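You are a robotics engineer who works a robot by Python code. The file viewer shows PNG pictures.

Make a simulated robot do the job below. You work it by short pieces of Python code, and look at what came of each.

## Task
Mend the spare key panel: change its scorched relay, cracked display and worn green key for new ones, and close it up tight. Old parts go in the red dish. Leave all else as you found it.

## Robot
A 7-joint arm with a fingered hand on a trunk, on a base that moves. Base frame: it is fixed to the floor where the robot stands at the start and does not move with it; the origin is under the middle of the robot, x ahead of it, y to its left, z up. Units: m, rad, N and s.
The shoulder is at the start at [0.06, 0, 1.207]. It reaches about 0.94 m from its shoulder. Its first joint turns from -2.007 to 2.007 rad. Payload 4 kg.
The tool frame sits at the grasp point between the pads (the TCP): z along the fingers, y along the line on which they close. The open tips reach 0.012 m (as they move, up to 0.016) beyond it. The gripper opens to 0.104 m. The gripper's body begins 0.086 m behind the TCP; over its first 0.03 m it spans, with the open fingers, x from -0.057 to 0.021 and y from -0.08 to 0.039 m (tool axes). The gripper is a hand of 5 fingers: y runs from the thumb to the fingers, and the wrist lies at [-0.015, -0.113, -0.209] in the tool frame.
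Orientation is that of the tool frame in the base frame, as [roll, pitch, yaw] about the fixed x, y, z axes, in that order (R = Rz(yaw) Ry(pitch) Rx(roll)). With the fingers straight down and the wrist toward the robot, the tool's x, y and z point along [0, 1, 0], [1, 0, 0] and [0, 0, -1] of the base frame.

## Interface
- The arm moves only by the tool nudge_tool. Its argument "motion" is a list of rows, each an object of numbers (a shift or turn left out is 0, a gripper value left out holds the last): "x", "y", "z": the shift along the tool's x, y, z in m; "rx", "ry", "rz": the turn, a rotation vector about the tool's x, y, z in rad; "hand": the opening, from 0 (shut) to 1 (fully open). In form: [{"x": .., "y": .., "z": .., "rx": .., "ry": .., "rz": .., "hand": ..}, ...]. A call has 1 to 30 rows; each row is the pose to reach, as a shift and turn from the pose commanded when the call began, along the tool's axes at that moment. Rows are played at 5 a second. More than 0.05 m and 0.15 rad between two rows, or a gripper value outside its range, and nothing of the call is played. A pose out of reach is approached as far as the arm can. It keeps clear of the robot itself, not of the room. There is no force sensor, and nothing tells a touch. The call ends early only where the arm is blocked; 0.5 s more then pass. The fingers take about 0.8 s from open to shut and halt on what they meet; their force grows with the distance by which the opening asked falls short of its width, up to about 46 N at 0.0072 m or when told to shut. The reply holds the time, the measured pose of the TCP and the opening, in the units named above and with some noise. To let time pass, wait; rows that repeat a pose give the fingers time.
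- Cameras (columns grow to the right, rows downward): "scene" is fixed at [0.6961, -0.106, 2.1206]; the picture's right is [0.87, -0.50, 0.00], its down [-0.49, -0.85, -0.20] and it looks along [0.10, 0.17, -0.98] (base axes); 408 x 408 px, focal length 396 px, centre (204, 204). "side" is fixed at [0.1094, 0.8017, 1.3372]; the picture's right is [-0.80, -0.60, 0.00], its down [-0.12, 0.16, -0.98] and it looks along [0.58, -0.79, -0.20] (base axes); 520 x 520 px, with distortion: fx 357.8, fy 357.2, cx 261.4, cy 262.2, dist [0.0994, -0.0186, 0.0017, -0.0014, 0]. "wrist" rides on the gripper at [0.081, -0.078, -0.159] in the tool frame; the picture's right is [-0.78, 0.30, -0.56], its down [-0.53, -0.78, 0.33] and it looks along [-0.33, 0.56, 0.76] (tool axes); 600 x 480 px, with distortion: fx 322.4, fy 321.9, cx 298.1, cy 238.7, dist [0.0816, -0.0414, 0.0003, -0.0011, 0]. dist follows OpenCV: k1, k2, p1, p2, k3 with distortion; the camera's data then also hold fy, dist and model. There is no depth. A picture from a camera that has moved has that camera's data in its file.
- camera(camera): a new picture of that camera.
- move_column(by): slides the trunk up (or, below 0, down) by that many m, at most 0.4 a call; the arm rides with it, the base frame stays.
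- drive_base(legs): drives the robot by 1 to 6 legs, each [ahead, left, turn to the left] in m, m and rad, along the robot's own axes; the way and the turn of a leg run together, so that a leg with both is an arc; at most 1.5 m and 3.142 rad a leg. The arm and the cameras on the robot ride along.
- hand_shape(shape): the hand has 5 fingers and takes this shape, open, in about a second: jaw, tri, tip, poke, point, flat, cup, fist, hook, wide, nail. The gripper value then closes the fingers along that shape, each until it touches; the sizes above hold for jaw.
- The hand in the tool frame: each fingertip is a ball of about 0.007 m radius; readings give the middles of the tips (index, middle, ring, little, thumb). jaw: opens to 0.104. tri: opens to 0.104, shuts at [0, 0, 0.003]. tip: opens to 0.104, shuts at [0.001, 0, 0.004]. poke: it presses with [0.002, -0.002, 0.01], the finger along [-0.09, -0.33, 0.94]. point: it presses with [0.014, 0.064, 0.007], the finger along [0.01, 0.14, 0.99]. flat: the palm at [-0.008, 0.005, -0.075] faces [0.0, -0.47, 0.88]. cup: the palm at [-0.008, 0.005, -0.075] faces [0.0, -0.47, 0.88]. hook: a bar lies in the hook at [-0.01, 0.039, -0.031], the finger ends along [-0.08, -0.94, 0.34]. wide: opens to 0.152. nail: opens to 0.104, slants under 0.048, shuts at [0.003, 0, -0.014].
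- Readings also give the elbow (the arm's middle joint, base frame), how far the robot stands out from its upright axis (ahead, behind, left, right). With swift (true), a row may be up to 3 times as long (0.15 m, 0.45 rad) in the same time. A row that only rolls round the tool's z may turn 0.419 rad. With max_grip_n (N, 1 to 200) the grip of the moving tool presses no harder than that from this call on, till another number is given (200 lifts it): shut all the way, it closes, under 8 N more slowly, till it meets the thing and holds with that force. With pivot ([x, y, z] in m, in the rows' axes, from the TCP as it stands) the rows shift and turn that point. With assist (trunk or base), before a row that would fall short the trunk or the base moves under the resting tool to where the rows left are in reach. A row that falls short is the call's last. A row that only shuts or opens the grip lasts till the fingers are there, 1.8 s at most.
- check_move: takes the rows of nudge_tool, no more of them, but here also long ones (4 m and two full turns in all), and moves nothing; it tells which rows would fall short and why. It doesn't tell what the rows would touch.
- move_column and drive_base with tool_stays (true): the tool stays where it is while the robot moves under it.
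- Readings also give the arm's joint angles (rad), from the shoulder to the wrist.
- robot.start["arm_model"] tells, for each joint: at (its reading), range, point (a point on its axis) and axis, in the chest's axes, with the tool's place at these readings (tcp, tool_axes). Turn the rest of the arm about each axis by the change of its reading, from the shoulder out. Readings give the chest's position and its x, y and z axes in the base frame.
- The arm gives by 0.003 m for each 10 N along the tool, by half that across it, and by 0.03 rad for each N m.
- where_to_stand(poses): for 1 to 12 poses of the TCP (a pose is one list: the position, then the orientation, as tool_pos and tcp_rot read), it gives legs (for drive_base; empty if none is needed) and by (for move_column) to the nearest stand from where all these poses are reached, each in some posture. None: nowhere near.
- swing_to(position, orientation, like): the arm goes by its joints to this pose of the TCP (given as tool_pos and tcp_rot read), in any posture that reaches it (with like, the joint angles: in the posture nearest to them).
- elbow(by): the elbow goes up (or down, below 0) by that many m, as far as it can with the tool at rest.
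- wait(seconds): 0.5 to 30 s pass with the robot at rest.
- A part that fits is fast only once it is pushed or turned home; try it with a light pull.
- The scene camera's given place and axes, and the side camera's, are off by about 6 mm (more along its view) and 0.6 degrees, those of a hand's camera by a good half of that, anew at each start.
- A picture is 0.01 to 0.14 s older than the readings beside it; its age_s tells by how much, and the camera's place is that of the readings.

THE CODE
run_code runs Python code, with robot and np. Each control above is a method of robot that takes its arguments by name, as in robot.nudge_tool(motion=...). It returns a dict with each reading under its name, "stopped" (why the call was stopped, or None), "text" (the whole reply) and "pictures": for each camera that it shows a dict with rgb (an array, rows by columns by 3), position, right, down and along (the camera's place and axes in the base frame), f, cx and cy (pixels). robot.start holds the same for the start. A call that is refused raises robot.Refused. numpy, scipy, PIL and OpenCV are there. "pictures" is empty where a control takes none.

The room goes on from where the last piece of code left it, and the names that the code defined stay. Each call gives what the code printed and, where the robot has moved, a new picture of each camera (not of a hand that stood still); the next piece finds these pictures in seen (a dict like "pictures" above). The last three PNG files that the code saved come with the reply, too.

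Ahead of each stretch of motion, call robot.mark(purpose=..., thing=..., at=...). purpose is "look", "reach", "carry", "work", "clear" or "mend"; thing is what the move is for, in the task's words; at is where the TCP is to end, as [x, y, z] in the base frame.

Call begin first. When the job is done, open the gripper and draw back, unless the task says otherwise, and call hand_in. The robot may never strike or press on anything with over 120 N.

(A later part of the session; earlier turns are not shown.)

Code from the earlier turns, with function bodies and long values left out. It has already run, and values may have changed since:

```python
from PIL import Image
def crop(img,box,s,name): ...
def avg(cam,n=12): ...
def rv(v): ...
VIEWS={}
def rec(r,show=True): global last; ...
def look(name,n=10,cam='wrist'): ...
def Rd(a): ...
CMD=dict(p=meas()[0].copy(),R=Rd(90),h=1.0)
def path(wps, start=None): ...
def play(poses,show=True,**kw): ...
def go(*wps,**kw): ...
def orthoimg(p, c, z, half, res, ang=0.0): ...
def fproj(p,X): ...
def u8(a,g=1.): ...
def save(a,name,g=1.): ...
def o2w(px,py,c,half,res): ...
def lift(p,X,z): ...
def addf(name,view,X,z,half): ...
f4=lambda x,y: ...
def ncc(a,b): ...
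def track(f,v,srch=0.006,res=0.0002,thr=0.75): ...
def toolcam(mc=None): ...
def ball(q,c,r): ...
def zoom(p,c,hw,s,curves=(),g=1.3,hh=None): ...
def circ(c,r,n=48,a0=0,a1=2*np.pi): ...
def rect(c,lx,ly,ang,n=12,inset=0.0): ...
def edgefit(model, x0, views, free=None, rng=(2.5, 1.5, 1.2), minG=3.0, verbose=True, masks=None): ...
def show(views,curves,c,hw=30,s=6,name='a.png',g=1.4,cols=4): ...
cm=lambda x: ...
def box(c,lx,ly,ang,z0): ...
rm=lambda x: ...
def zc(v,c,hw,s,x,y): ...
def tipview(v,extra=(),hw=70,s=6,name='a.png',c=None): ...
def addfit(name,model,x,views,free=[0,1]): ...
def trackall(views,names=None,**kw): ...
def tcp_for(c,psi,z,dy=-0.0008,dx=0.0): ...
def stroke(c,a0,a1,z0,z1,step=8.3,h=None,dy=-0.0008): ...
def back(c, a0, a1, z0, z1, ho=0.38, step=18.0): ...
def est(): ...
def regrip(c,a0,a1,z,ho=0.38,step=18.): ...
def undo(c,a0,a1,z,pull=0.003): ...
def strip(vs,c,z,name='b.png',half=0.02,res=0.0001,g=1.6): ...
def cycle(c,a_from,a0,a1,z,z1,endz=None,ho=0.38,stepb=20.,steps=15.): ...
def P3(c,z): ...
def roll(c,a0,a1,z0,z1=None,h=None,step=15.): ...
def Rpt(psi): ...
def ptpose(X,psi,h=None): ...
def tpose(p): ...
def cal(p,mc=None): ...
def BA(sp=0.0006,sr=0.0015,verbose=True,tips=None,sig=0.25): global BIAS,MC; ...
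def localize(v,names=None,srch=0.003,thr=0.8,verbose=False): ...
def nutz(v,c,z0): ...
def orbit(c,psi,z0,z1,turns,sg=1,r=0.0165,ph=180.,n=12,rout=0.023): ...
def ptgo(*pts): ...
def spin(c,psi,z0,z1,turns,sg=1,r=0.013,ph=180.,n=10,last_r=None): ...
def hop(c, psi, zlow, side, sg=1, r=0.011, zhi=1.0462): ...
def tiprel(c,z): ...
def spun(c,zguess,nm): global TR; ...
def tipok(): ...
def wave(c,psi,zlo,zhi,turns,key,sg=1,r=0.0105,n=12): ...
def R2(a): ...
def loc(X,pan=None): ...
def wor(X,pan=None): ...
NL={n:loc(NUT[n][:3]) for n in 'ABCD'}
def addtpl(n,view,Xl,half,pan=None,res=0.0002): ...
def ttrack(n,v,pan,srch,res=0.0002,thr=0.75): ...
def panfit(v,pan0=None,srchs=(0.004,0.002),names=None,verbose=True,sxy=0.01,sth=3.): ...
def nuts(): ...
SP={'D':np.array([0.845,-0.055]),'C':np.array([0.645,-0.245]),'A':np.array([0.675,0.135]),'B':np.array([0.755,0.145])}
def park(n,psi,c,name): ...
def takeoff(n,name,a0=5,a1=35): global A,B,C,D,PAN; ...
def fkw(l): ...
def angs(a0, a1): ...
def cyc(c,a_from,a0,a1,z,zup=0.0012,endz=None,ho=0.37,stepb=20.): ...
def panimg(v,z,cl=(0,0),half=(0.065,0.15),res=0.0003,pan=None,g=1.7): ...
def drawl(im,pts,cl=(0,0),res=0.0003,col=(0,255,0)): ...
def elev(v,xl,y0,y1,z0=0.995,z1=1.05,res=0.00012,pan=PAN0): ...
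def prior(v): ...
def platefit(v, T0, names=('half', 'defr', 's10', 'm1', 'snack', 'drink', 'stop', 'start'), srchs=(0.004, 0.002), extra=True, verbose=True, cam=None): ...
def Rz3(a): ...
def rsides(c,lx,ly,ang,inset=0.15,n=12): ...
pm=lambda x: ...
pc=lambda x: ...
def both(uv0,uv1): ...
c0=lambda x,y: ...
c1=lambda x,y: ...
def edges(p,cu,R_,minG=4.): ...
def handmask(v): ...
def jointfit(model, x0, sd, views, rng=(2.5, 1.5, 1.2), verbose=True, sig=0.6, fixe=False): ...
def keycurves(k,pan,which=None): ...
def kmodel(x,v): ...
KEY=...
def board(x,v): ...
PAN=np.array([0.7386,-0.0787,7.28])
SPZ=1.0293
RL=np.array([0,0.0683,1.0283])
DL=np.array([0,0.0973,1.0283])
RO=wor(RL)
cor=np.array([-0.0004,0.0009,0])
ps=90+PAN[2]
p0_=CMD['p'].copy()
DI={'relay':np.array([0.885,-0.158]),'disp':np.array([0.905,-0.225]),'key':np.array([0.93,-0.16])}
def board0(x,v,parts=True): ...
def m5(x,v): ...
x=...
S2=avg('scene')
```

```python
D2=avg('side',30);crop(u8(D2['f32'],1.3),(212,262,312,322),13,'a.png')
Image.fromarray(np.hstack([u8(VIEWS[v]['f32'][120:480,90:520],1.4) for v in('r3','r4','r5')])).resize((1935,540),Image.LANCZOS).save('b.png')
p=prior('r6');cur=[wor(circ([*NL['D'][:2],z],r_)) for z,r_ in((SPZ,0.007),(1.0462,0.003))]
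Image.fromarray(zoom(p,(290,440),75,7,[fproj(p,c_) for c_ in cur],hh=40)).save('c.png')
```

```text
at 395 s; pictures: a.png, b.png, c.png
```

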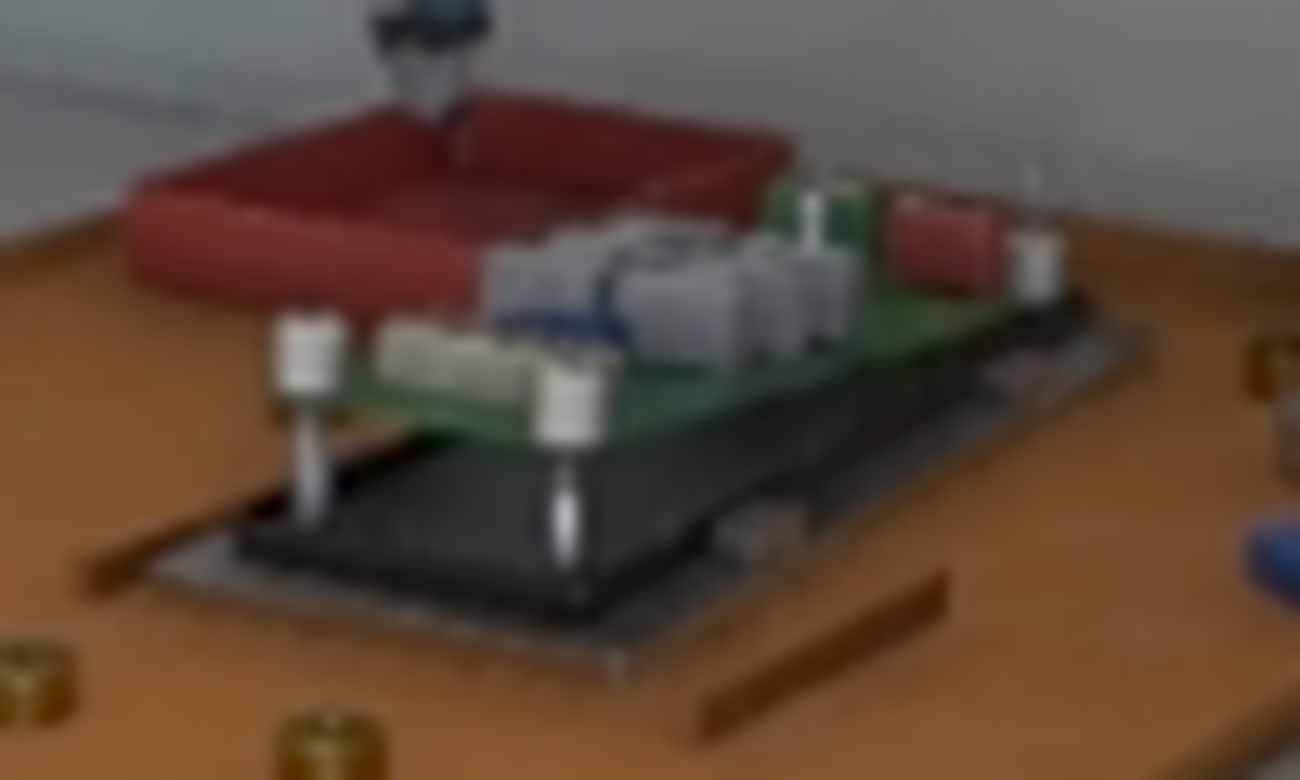

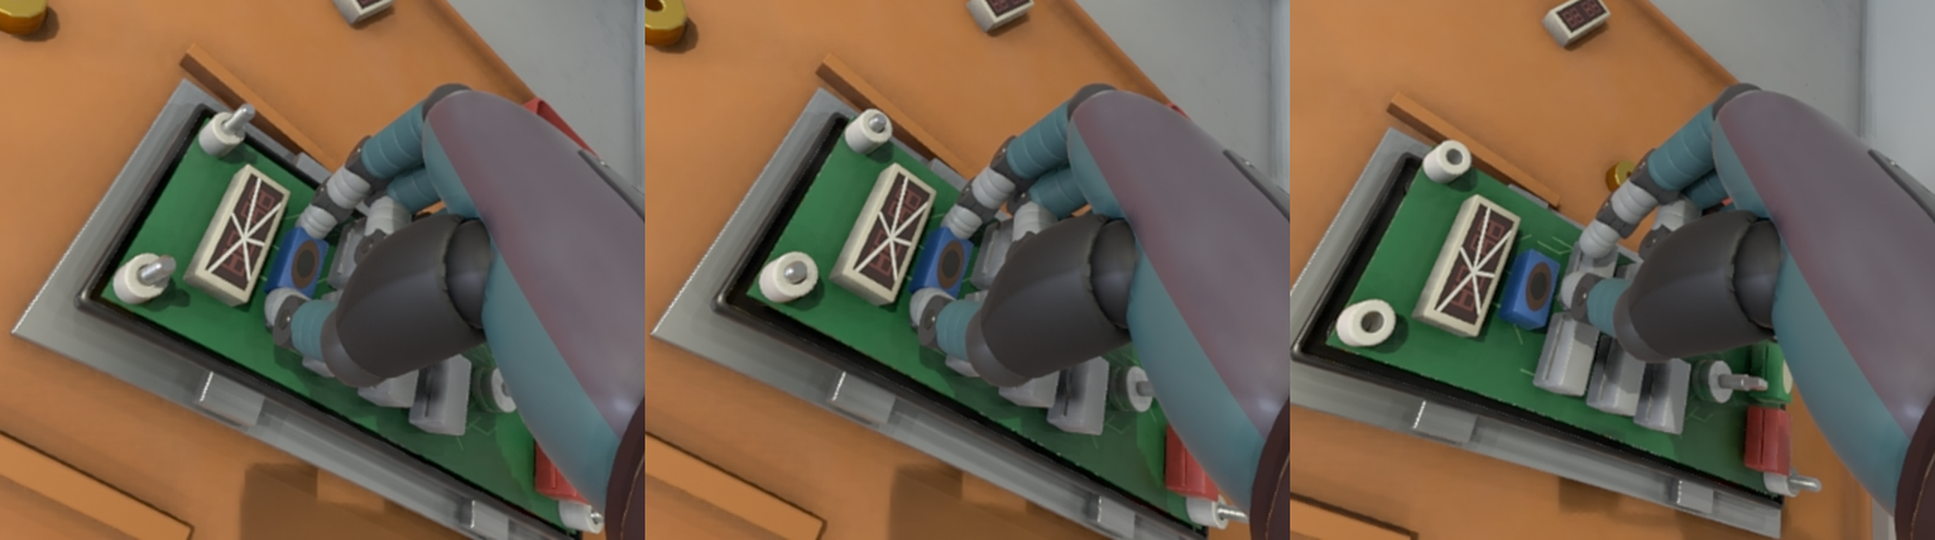

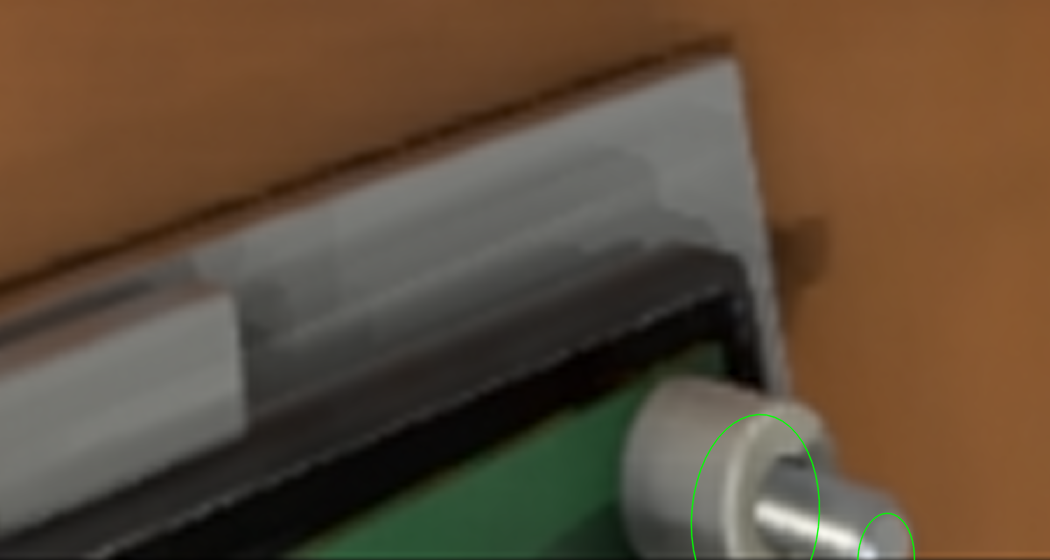

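```python
def jigcurves(J,pan): return [wor(cu,pan) for cu in rsides([J[0],J[1],J[2]],J[3],J[4],0,inset=0.03,n=30)]
def mj(x,v):
    o=board(np.r_[x[:3],SPZ,RL,0.028,0.016,DL,0.05,0.024],v);return o+jigcurves(x[3:8],np.r_[x[:2],x[2]*1e3])
xj=jointfit(mj,[*PAN[:2],PAN[2]*1e-3,0,0,1.005,0.1174,0.2876],[.0004,.0004,.0001,.001,0,.002,.002,.002],['r0','r1','r2','r3'],rng=(3,1.5,1.2));JIG=xj[3:8]
PAN=np.r_[xj[:2],xj[2]*1e3];print(PAN)
ZB=1.0175
def bpose(Xl,b,pan):
    # b: shift (3) and rotation vector (3) of the board about the middle of its right-hand holes
    o=np.array([0,-0.1209,ZB]);return wor((np.array(Xl)-o)@rv(b[3:6]).T+o+b[:3],pan)
I3=np.array([0,0,0.])
def bcurves(b,pan,sp=None):
    o=[bpose(cu,b,pan) for cu in keycurves(KEY,I3)+rsides(DL,0.05,0.024,0)+rsides(RL,0.028,0.016,0)]
    for i,n in enumerate('AB'):
        d=np.zeros(2) if sp is None else sp[2*i:2*i+2]
        o+=[bpose(circ([*(NL[n][:2]+d),SPZ],0.007,24),b,pan)]
    return o
mb=lambda x,v:bcurves(x[:6],PAN,x[6:10])+jigcurves(JIG,PAN)
for th in(0.10,0.115,0.13):
    xt=jointfit(mb,[0,0,0,th,0,0,0,0,0,0],[.0007,.0007,.002,.03,.02,.004,.001,.001,.001,.001],['r5'],rng=(5,3,1.5,1.2))
    print([np.round((loc(bpose([*NL[n][:2],ZB],xt[:6],PAN))-[*NL[n][:2],1.0462])*1e3,1) for n in 'AB'])
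show(['r5'],mb(xt,'r5')+[(wor(circ([*NL[n][:2],1.0462],0.002)),(255,0,0)) for n in 'AB'],wor([0,0.06,1.03]),hw=150,s=4,g=1.3)
```

```text
joint [ 738.91  -78.56    7.25    0.35    0.   1004.12  119.76  288.85] n [206, 249, 197, 170] med 0.17
[ 0.7389 -0.0786  7.2486]
joint [ -0.22  -0.06   1.63 107.07  -8.84   1.74   0.43   0.94   0.76   0.72] n [212] med 0.16
[array([-0.8, -1.5, -1.5]), array([-0.8, -1.4, -0.9])]
joint [ -0.21  -0.04   1.6  107.31  -8.87   1.78   0.42   0.93   0.75   0.72] n [212] med 0.16
[array([-0.8, -1.5, -1.5]), array([-0.8, -1.4, -0.9])]
joint [ -0.18  -0.06   1.63 107.11  -9.48   1.82   0.43   0.94   0.75   0.73] n [213] med 0.17
[array([-0.7, -1.5, -1.5]), array([-0.7, -1.4, -0.9])]
at 395 s; pictures: a.png
```

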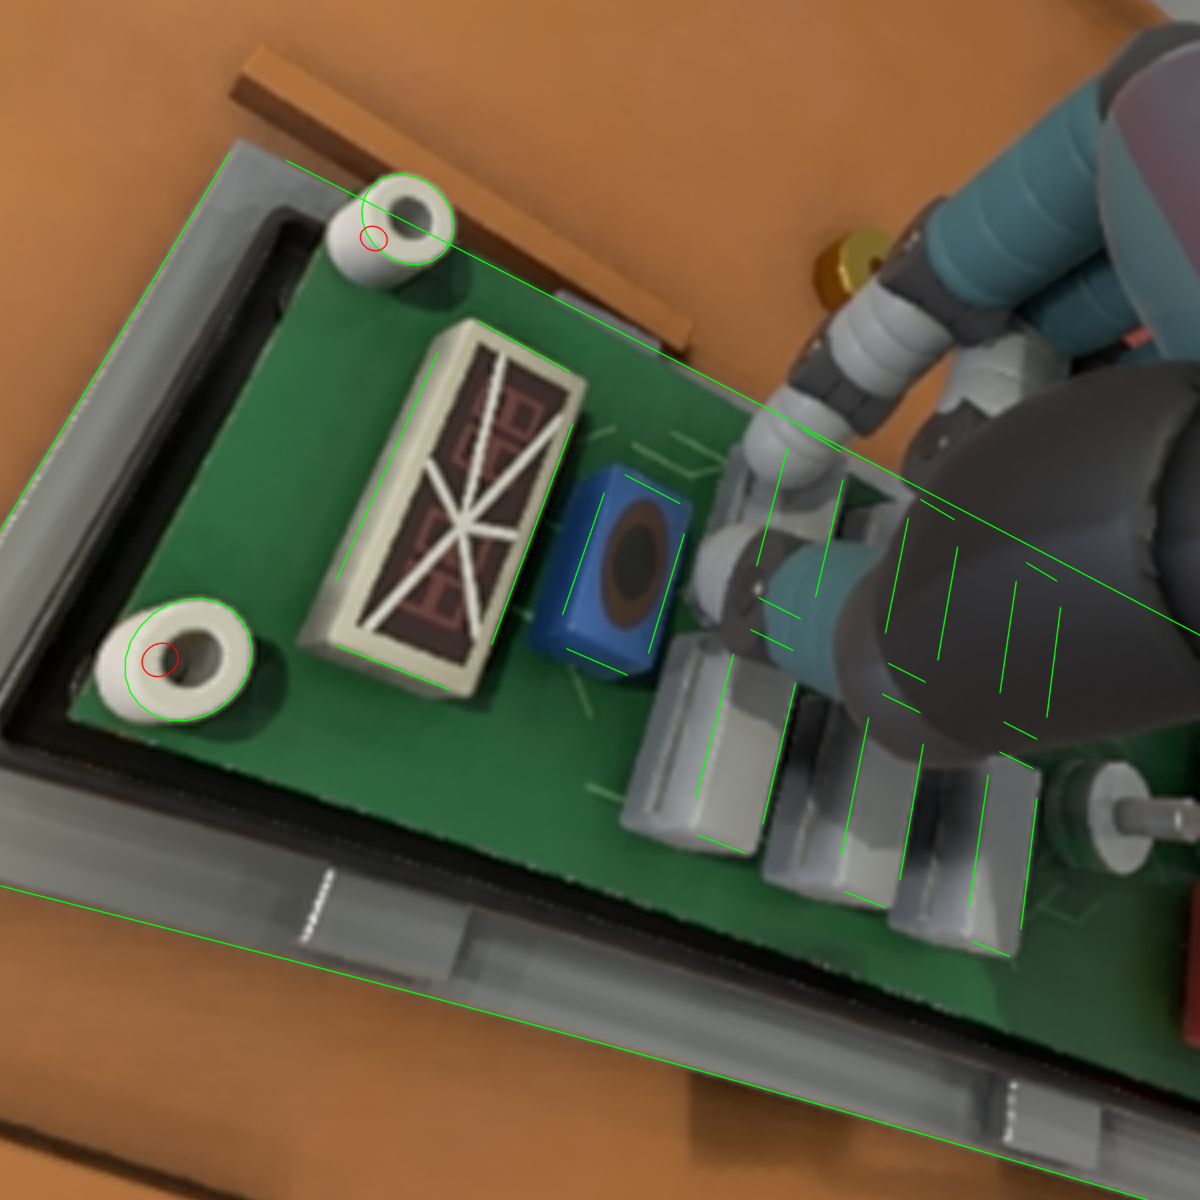

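```python
ps=90+PAN[2];RT=bpose(RL,xt[:6],PAN);print(RT,loc(RT))
robot.mark(purpose='mend',thing='board of the key panel',at=[RO[0],RO[1],1.029])
go(([0.86,-0.135,1.085],70,0.2,0.035),(P3(RT,1.088),ps,0.38,0.04),(P3(RT,1.07),ps,0.38,0.012))
look('m0',12);prior('m0')
xt=jointfit(mb,xt,[.0007,.0007,.002,.03,.02,.004,.001,.001,.001,.001],['m0'],rng=(3,1.5,1.2))
print([np.round((loc(bpose([*NL[n][:2],ZB],xt[:6],PAN))-[*NL[n][:2],1.0462])*1e3,1) for n in 'AB']);RT=bpose(RL,xt[:6],PAN);print(RT,tpose(VIEWS['m0'])[0]-CMD['p'])
show(['m0'],mb(xt,'m0')+[(wor(circ([*NL[n][:2],1.0462],0.002)),(255,0,0)) for n in 'AB'],wor([0,0.08,1.04]),hw=120,s=5,g=1.3)
```

```text
[ 0.7299 -0.0132  1.0501] [-0.0007  0.066   1.0501]
t 397.5 cmd [ 0.7299 -0.0132  1.07  ] 97.2 | err mm [ 0.6  1.3 -0.4] mrad [ 4.6 -2.5  0.3] | read-meas [0.5 0.6 0.3] gap 0.0388 q [1.218, 0.246, 0.913, 1.96, 0.234, 0.463, -0.681] stop None
joint [ -0.05  -0.33   2.13 105.39 -14.17   2.64   0.35   0.98   0.82   0.85] n [210] med 0.17
[array([-0.9, -1.7, -1.6]), array([-0.9, -1.6, -0.7])]
[ 0.7298 -0.0134  1.0503] [0.0009 0.0005 0.0002]
at 397 s; pictures: scene, wrist, side, a.png
```

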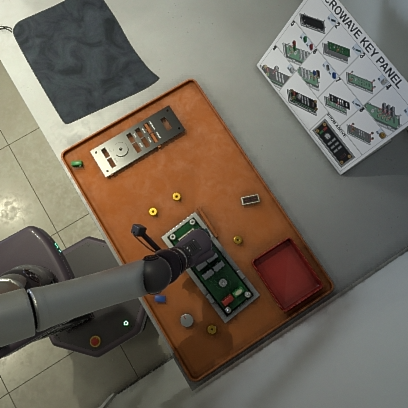

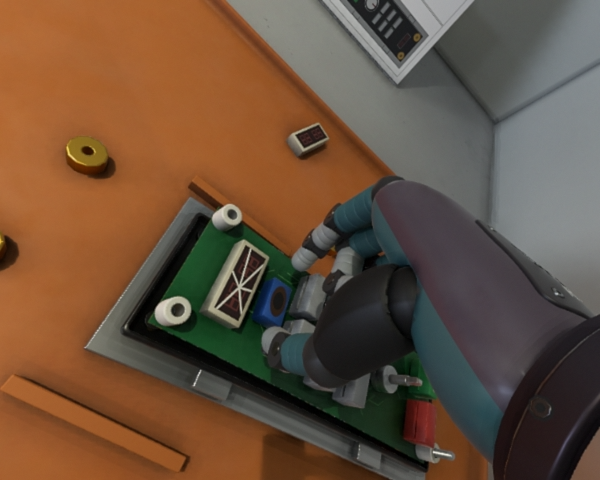

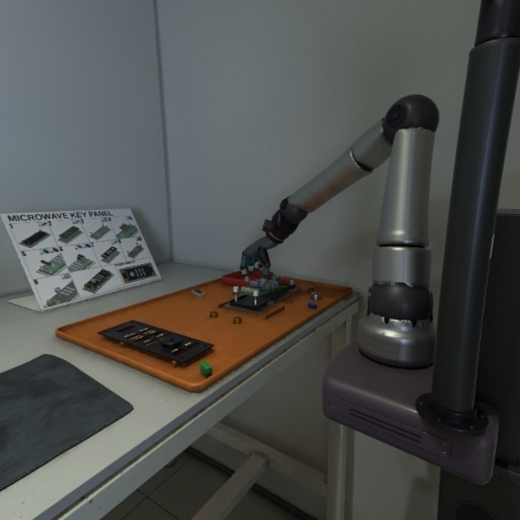

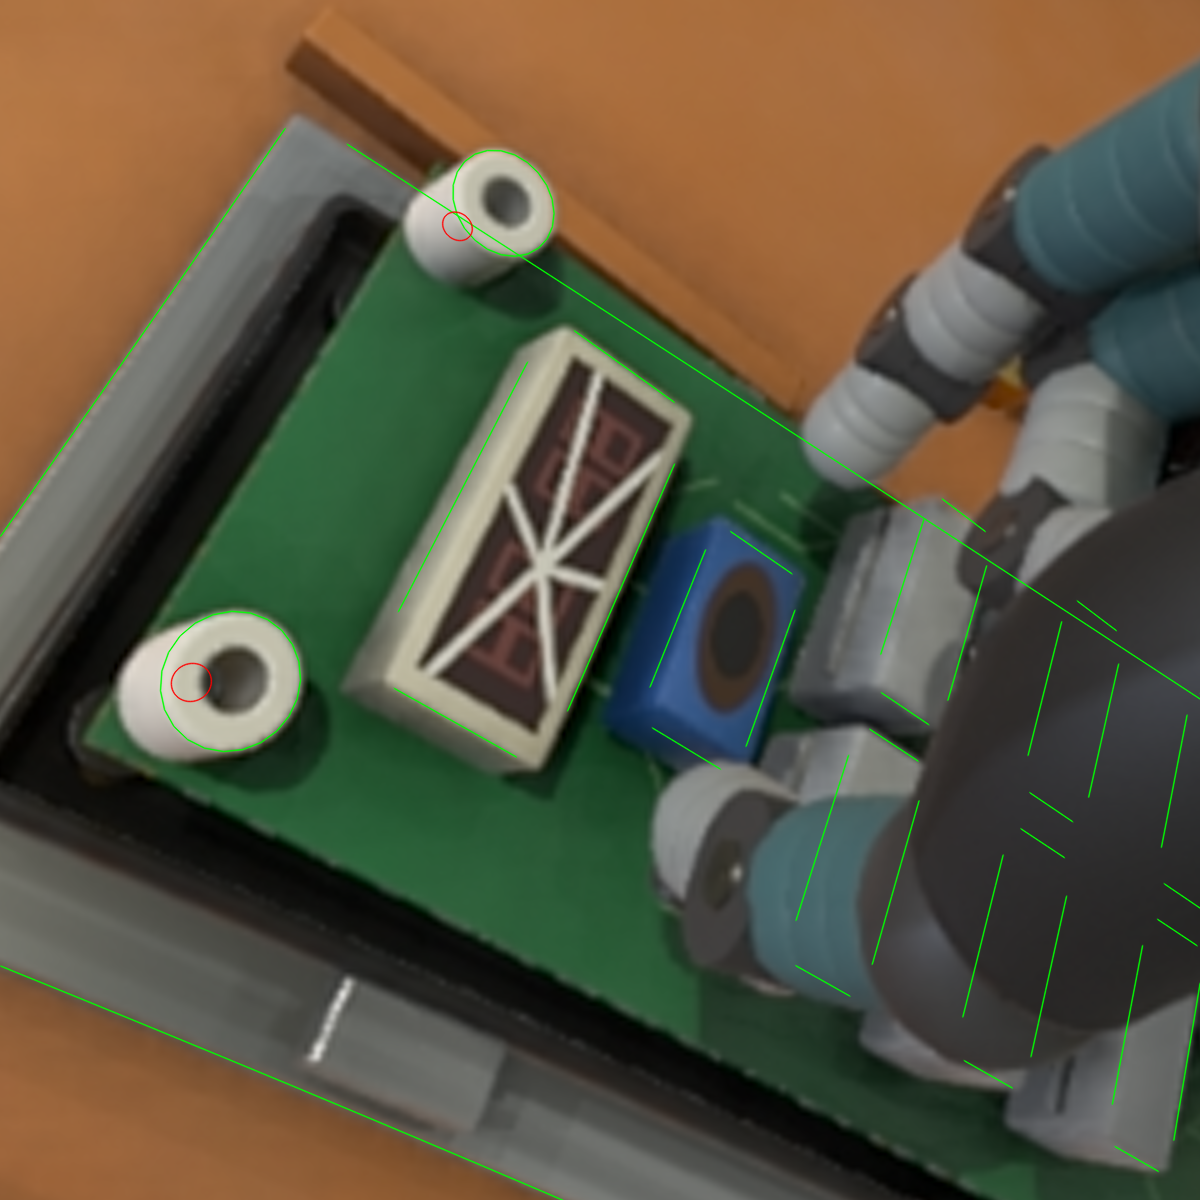

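```python
cor=np.array([-0.0006,-0.0004,0])
g0=P3(RT,1.0508)+cor
go((g0+[0,0,0.007],None,0.37,0.012),(g0,None,0.36,0.004),(None,None,0.0),max_grip_n=12)
look('m1',6);print(last['fingertips'])
dl=lambda x,y,z:np.r_[R2(PAN[2])@[x,y],z]
go((g0+dl(0.0004,0.0010,-0.001),None,None,0.002),(g0+dl(0.0006,0.0016,-0.005),None,None,0.002))
look('m2',8);prior('m2');print(last['fingertips'],est()-CMD['p'])
Image.fromarray(np.hstack([u8(VIEWS[v]['f32'][140:440,70:400],1.4) for v in('m1','m2')])).resize((1650,750),Image.LANCZOS).save('a.png')
D2=avg('side',20);crop(u8(D2['f32'],1.3),(212,262,312,322),11,'b.png')
```

```text
t 399.9 cmd [ 0.7292 -0.0138  1.0508] 97.2 | err mm [ 0.6 -0.7 -0.1] mrad [ 2.9 -1.3 -2. ] | read-meas [-1.1  1.1 -0.4] gap 0.0219 q [1.194, 0.286, 0.89, 1.988, 0.209, 0.403, -0.682] stop None
[[-0.0009, 0.0192, 0.0044], [-0.0077, -0.0028, -0.0507], [-0.0253, -0.0075, -0.0596], [-0.0354, -0.0071, -0.0652], [-0.0006, -0.0178, 0.0035]]
t 401.1 cmd [ 0.7296 -0.0122  1.0458] 97.2 | err mm [-0.4  0.   0.2] mrad [ 3.3 -1.4 -1.6] | read-meas [ 0.3  0.3 -1.2] gap 0.0211 q [1.178, 0.297, 0.88, 1.995, 0.199, 0.386, -0.674] stop None
[[-0.0009, 0.0192, 0.0044], [-0.0079, -0.0022, -0.0591], [-0.0252, -0.0052, -0.0644], [-0.0377, -0.0052, -0.0698], [-0.0006, -0.0178, 0.0035]] [ 0.     -0.0006 -0.0001]
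at 401 s; pictures: scene, wrist, side, a.png, b.png
```

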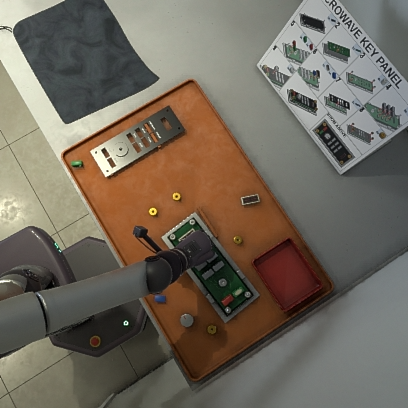

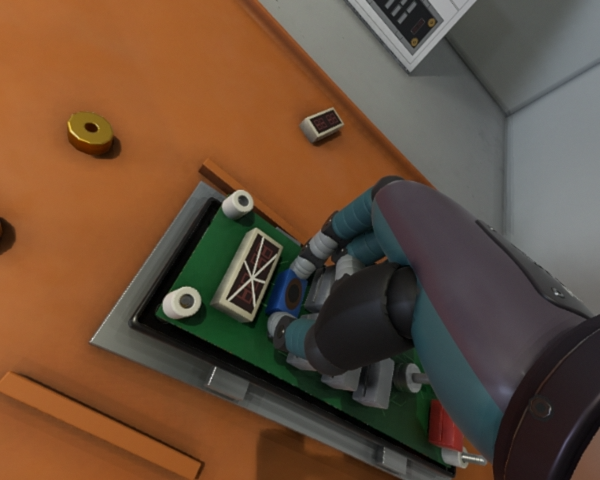

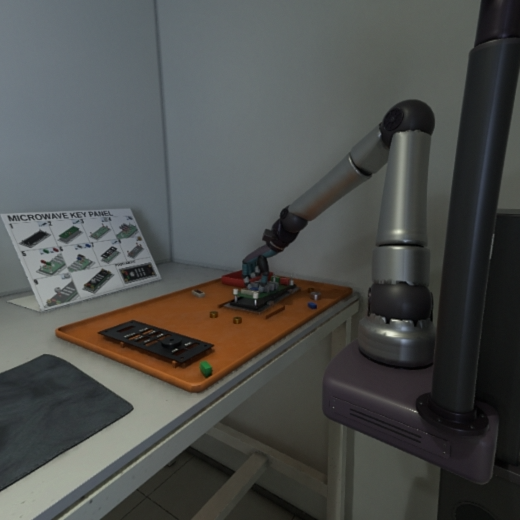

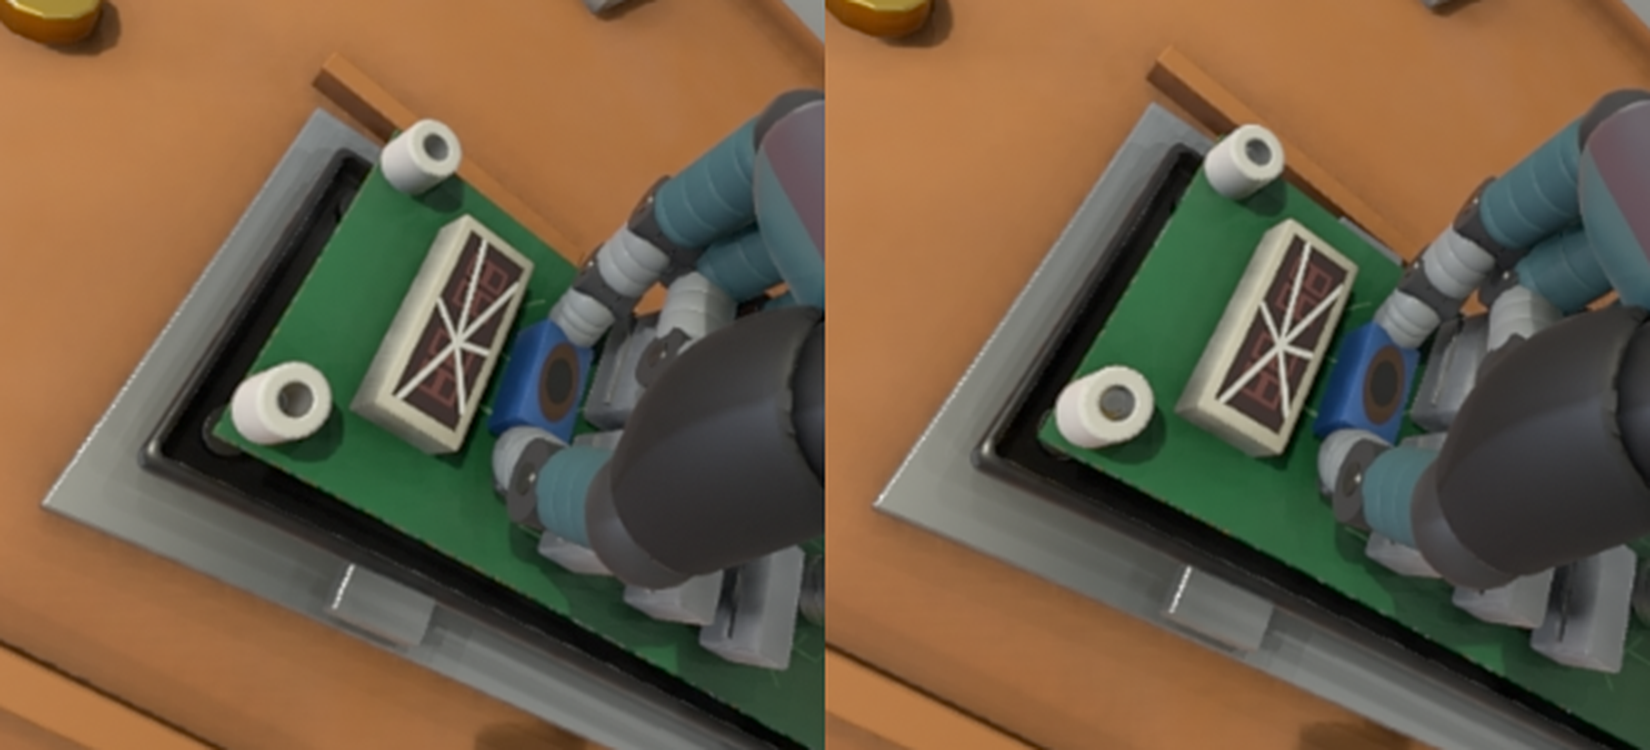

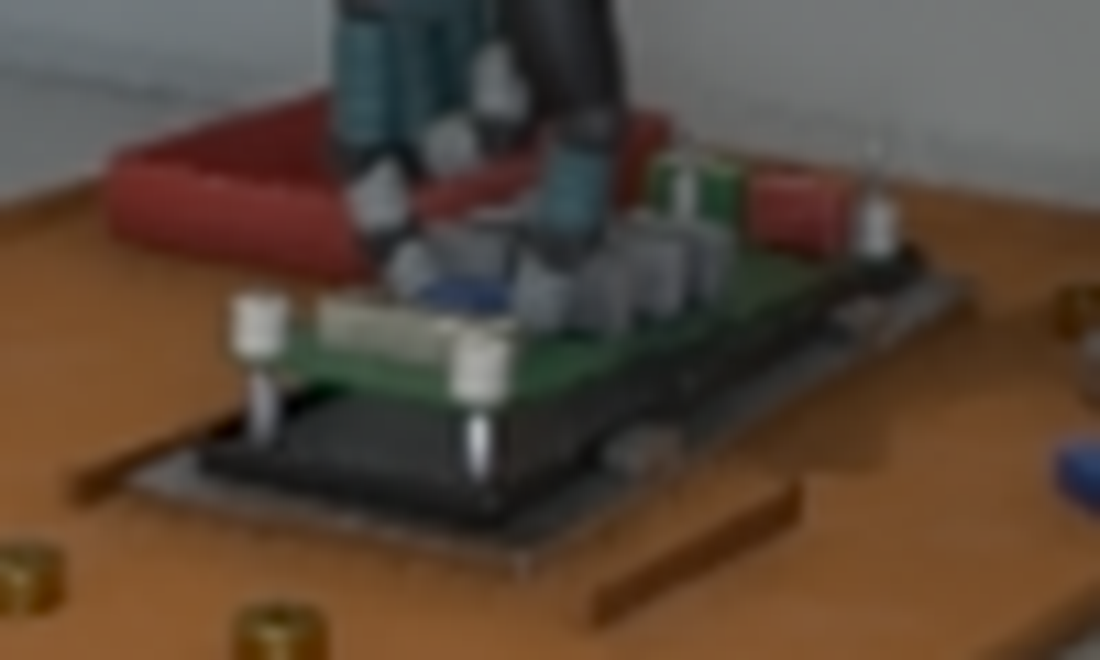

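```python
go((g0+dl(0.0008,0.0024,-0.014),None,None,0.003),(g0+dl(0.0009,0.0027,-0.0225),None,None,0.003))
look('m3',8);print(est()-CMD['p'])
robot.mark(purpose='clear',thing='board of the key panel',at=[RO[0],RO[1],1.07])
play([(CMD['p'],CMD['R'],0.28),(CMD['p'],CMD['R'],0.37)]+path([(P3(CMD['p'],1.045),None,0.37,0.009),(P3(CMD['p']+dl(0,0.015,0),1.085),80,0.37,0.025)],start=(CMD['p'],CMD['R'],0.37)))
look('m4',12);prior('m4')
mb2=lambda x,v:bcurves(x[:6],np.r_[x[10:12],x[12]*1e3],x[6:10])+jigcurves(JIG,np.r_[x[10:12],x[12]*1e3])
xt=jointfit(mb2,[0]*10+[*PAN[:2],PAN[2]*1e-3],[.0007,.0007,.002,.02,.02,.004,.001,.001,.001,.001,.0005,.0005,.0002],['m4'],rng=(3,1.5,1.2))
show(['m4'],mb2(xt,'m4'),wor([0,0.06,1.03]),hw=140,s=4,g=1.3)
D2=avg('side',20);crop(u8(D2['f32'],1.3),(212,262,312,322),11,'b.png')
```

```text
t 402.7 cmd [ 0.7297 -0.011   1.0283] 97.2 | err mm [ 0.7 -0.3  0.2] mrad [ 3.6 -0.5 -3.9] | read-meas [-1.1  1.3 -0.2] gap 0.0212 q [1.147, 0.332, 0.853, 2.014, 0.178, 0.335, -0.668] stop None
[ 0.0003 -0.0005  0.0004]
t 405.8 cmd [0.7278 0.0039 1.085 ] 80.0 | err mm [ 0.7 -0.2 -1.2] mrad [-2.  -5.2  3.3] | read-meas [-0.4  1.1  1.3] gap 0.0364 q [0.904, 0.096, 0.66, 2.009, -0.002, 0.407, -0.091] stop None
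joint [ -0.09  -0.15   1.37  -5.5    6.96   0.27   0.15   0.15   0.34   0.26 738.76 -78.47   7.42] n [196] med 0.16
at 406 s; pictures: scene, wrist, side, a.png, b.png
```

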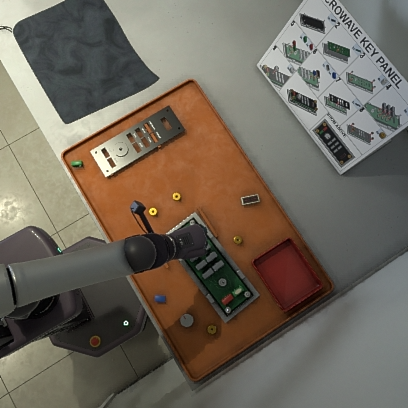

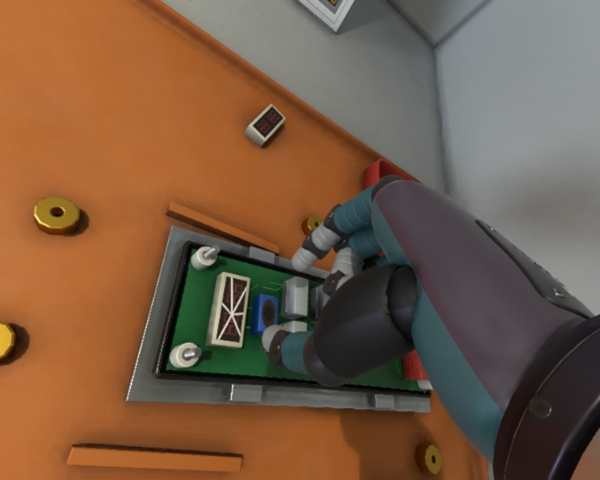

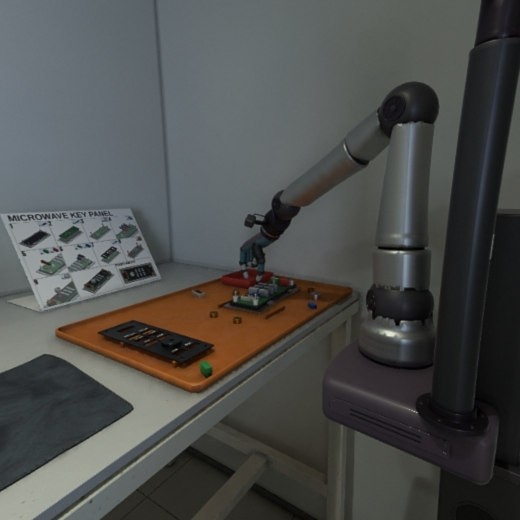

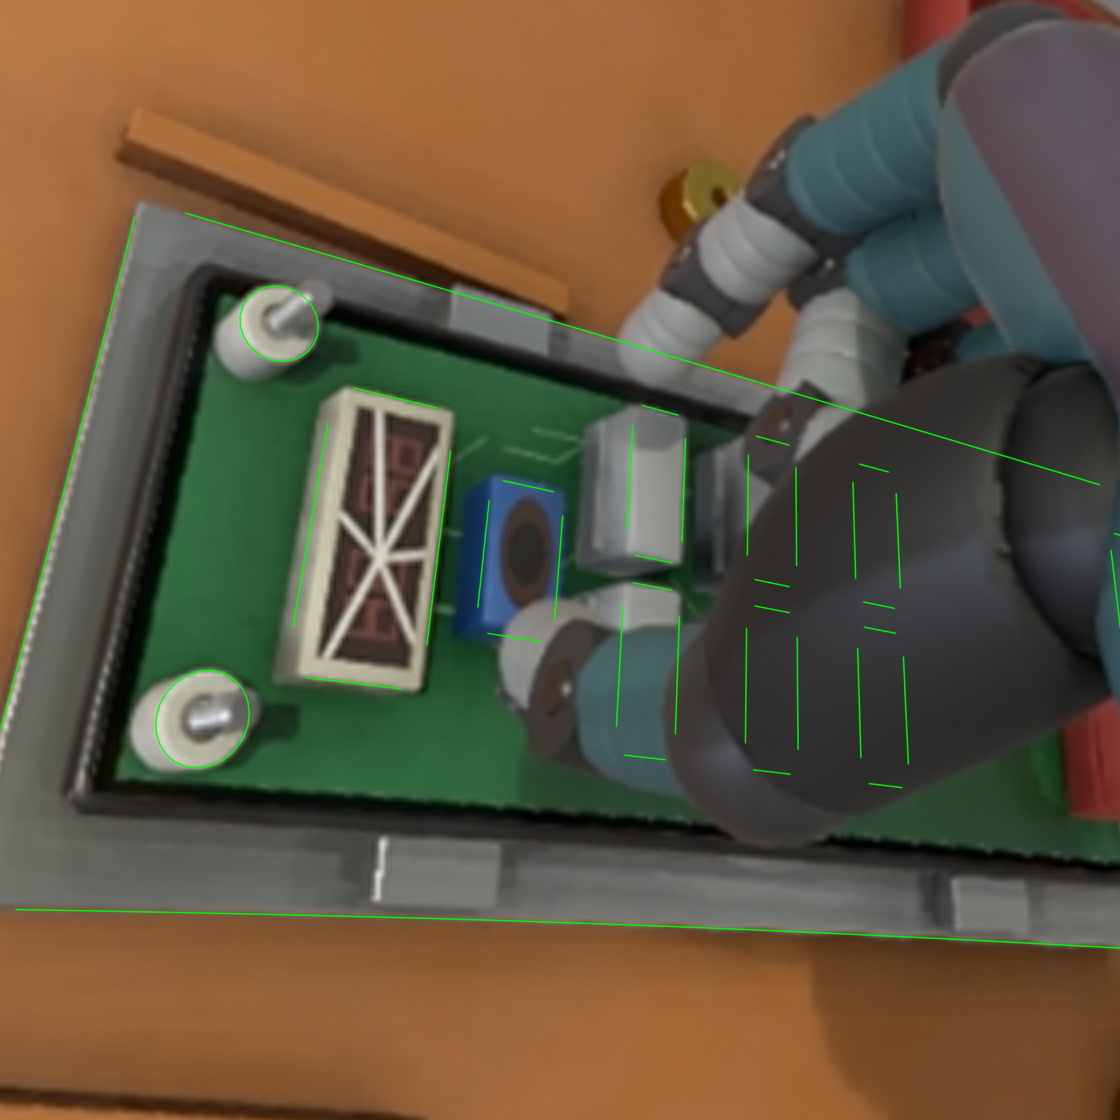

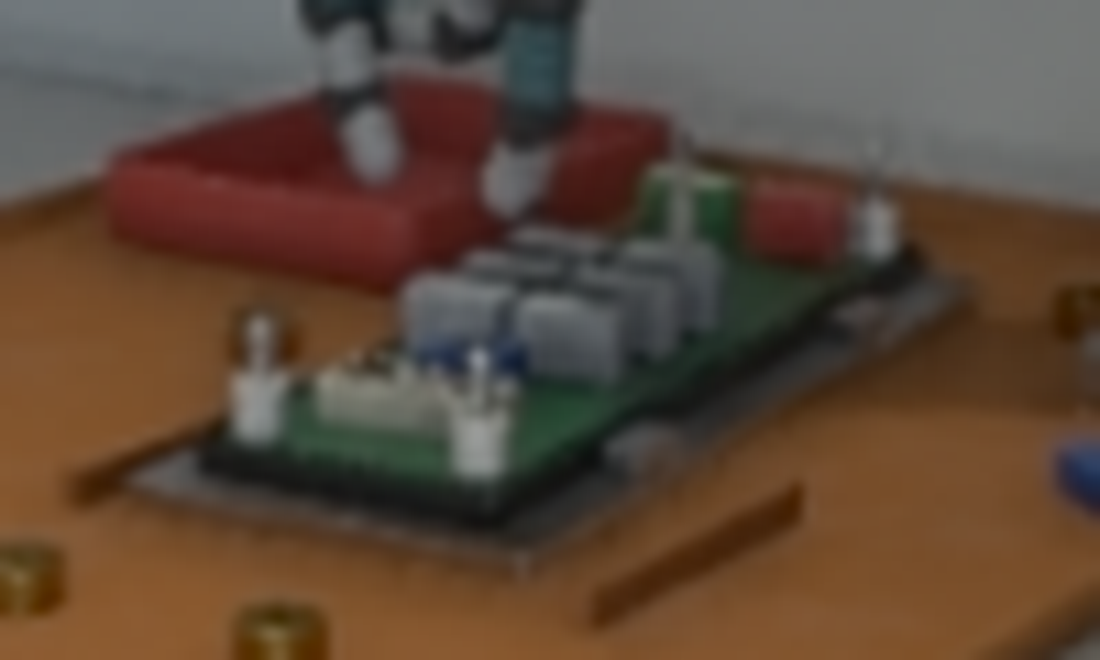

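```python
PAN=np.array([0.7388,-0.0785,7.32])
def studs(S,pan,names='ABCD'): return [wor(circ([np.sign(NL[n][0])*S[0]+S[4],np.sign(NL[n][1])*S[1]+S[5],S[2]],S[3],16),pan) for n in names]
def ms(x,v):
    pan=np.r_[x[:2],x[2]*1e3];return jigcurves(x[3:8],pan)+studs(np.r_[x[8:12],0,0],pan,'AB' if v[0] in 'rm' or v in('f0','f1') else 'D')+keycurves(KEY,pan)
xs=jointfit(ms,[*PAN[:2],PAN[2]*1e-3,*JIG,0.0328,0.1209,1.0462,0.0017],[.0004,.0004,.0001,.001,.001,.001,.001,.001,.0003,.0003,.001,.0005],['f0','f1','r0','r1','r2','m4','c5_3','c7'],rng=(2,1.5,1.2))
ims=[show([v],ms(xs,v),wor(P3(NL[n],1.042)),hw=18,s=9,name=None) for v,n in(('f0','A'),('f1','B'),('m4','A'),('m4','B'),('r0','B'),('r2','A'),('c5_3','D'),('c7','D'))]
Image.fromarray(np.vstack([np.hstack(ims[:4]),np.hstack(ims[4:])])).save('a.png')
for v in('r0','r1','m4'):prior(v) if 'e' not in VIEWS[v] else None
PN={}
PN['B']=edgefit(cm,[*SP['B'],1.0085,0.0113],['r0','r1','m4','r2'],rng=(4,2,1.2))
PN['A']=edgefit(cm,[*SP['A'],1.0085,0.0113],['r0','f4','f6'],free=[0,1],rng=(4,2,1.2))
PN['D']=edgefit(cm,[*SP['D'],1.0085,0.0113],['r0','f0','c4_3','r6'],rng=(4,2,1.2))
PN['C']=edgefit(cm,[*SP['C'],1.0085,0.0113],['m4'],free=[0,1],rng=(4,2,1.2))
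```

```text
joint [ 738.61  -78.64    7.27    0.56    0.46 1003.75  120.14  288.33   32.87  120.59 1047.39    2.04] n [216, 225, 93, 151, 97, 122, 132, 131] med 0.17
fit [0.7563 0.1361 1.008  0.011 ] n 168 med 0.28
fit [0.68   0.1304 1.0085 0.0113] n 63 med 0.53
fit [ 0.8435 -0.0562  1.0063  0.0112] n 157 med 0.29
fit [ 0.6589 -0.2235  1.0085  0.0113] n 48 med 0.19
at 406 s; pictures: a.png
```

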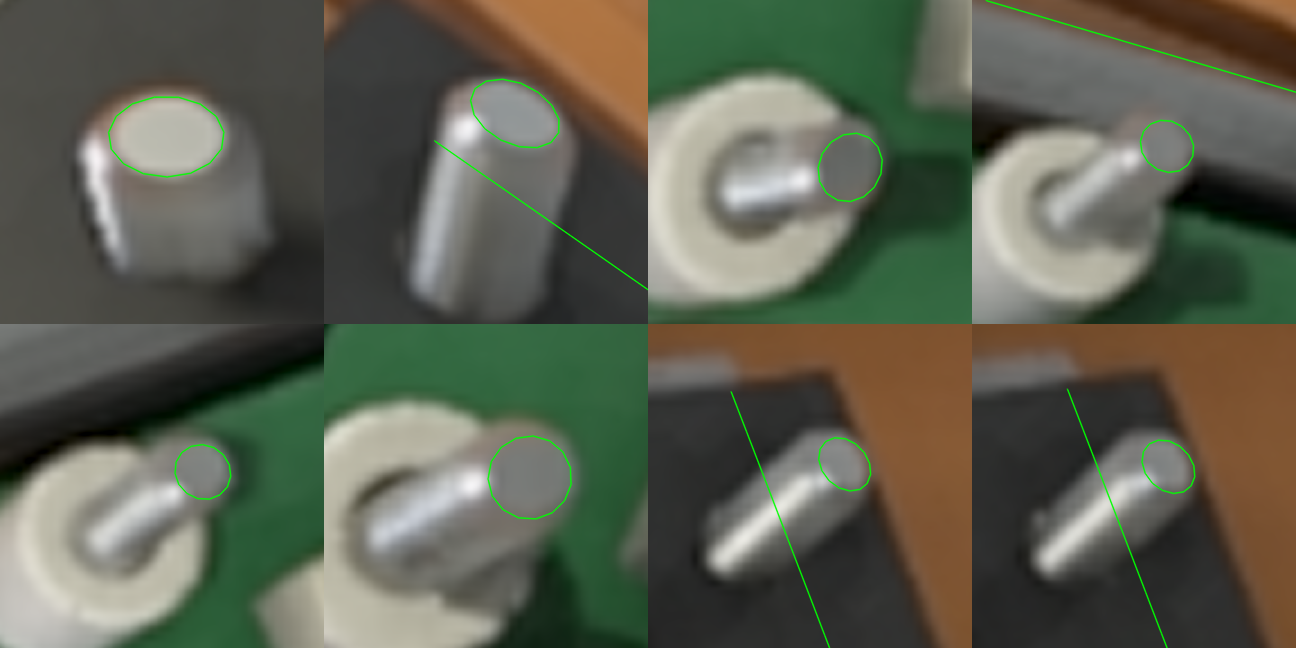

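```python
JIG=xs[3:8];STUD=np.r_[0.0329,0.1207,1.0472,0.002,0,0];PAN=np.r_[xs[:2],xs[2]*1e3]
for n in 'ABCD':NL[n]=np.array([np.sign(NL[n][0])*0.0329,np.sign(NL[n][1])*0.1207,1.0442])
NAME=dict(A='front left thumb nut',B='back left thumb nut',C='front right thumb nut',D='back right thumb nut')
def nutinhand(v,z):
    q=toolcam();p=dict(VIEWS[v]);
    tp,R=tpose(VIEWS[v]);x=np.r_[tp+R@[0,-0.0012,z],0.0113];MK=handmask(v)
    x=edgefit(cm,x,[v],free=[0,1],rng=(4,2.5,1.5,1.2),verbose=False)
    return x,R.T@(x[:3]-tp)
def picknut(n,psi,zup=1.072):
    s=PN[n][:2];robot.mark(purpose='reach',thing=NAME[n],at=[s[0],s[1],1.0087])
    p=CMD['p'];d=s-p[:2];L=np.linalg.norm(d);d/=L
    w=[(P3(p[:2]+0.012*d,zup),None,0.37,0.03)] if p[2]<zup-0.004 else []
    go(*w,(P3(s-0.012*d,zup-0.008),psi,0.37,0.04),(P3(s,1.032),psi,0.36,0.02))
    v='n0'+n;look(v,8);prior(v);x=edgefit(cm,[*s,1.0078,0.0113],[v],free=[0,1],rng=(5,2.5,1.2),verbose=False)
    e=tpose(VIEWS[v])[0]-CMD['p'];print('nut seen',x[:2],'was',s,'hand err',e)
    assert np.linalg.norm(x[:2]-s)<0.005
    t=tcp_for(x,psi,1.0087)-np.r_[e[:2]*0.6,0]
    go((t+[0,0,0.008],psi,0.34,0.016),(t,psi,0.32,0.004),(None,None,0.0),max_grip_n=7)
    print('gap',last['finger_gap']);assert last['finger_gap']>0.009
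def overstud(n,psi,zup=1.078):
    c=wor(NL[n]);robot.mark(purpose='carry',thing=NAME[n],at=[c[0],c[1],1.048])
    p=CMD['p'].copy();d=c[:2]-p[:2];d/=np.linalg.norm(d)
    go((p+[0,0,0.016],None,None,0.008),(P3(p[:2]+0.01*d,zup-0.006),None,None,0.025),(P3(c[:2]-0.012*d,zup),psi,None,0.03),(tcp_for(c,psi,1.064),psi,None,0.012))
    v='n1'+n;look(v,10);prior(v);print('gap',last['finger_gap']);return v
def basefit(v,names='ABCD',keys=True,sxy=0.0004,sth=0.0001,verbose=True):
    def m(x,v):
        pan=np.r_[x[:2],x[2]*1e3];return jigcurves(JIG,pan)+studs(STUD,pan,names)+(keycurves(KEY,pan) if keys else [])
    x=jointfit(m,[*PAN[:2],PAN[2]*1e-3],[sxy,sxy,sth],[v],verbose=verbose);VIEWS[v]['pan']=np.r_[x[:2],x[2]*1e3];return VIEWS[v]['pan']
r=rec(robot.hand_shape(shape='tri'),False);CMD['h']=1.0
picknut('B',105)
v=overstud('B',116);pn=basefit(v,'A');x,inh=nutinhand(v,0.001);st_=wor(NL['B'],pn);print('in hand',inh,'nut - stud',x[:2]-st_[:2])
tipview(v,cm(x)+jigcurves(JIG,pn)+studs(STUD,pn),hw=110,s=5)
```

```text
t 408.6 cmd [0.7563 0.1361 1.032 ] 105.0 | err mm [-2.   1.   0.2] mrad [ 2.3 -2.4  2.7] | read-meas [ 0.8  0.1 -0.1] gap 0.0385 q [0.641, 0.293, 0.707, 2.004, -0.075, 0.284, -0.213] stop None
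nut seen [0.7544 0.1368] was [0.7563 0.1361] hand err [-0.0014  0.0003  0.0004]
t 411.1 cmd [0.756  0.1369 1.0087] 105.0 | err mm [-0.   1.2  0.3] mrad [ 1.9 -3.2  2. ] | read-meas [ 1.9  0.1 -1.2] gap 0.0152 q [0.572, 0.339, 0.639, 2.028, -0.12, 0.213, -0.18] stop None
gap 0.0152
t 413.5 cmd [0.7567 0.0456 1.064 ] 116.0 | err mm [ 0.4  0.8 -1. ] mrad [-1.1 -1.  -2.5] | read-meas [-0.6  1.  -0.4] gap 0.0147 q [1.134, 0.408, 1.014, 1.871, 0.106, 0.531, -0.782] stop None
gap 0.0147
joint [738.47 -78.3    7.3 ] n [124] med 0.15
in hand [-0.0006 -0.0011  0.001 ] nut - stud [ 0.0006 -0.0009]
at 414 s; pictures: scene, wrist, side, a.png
```

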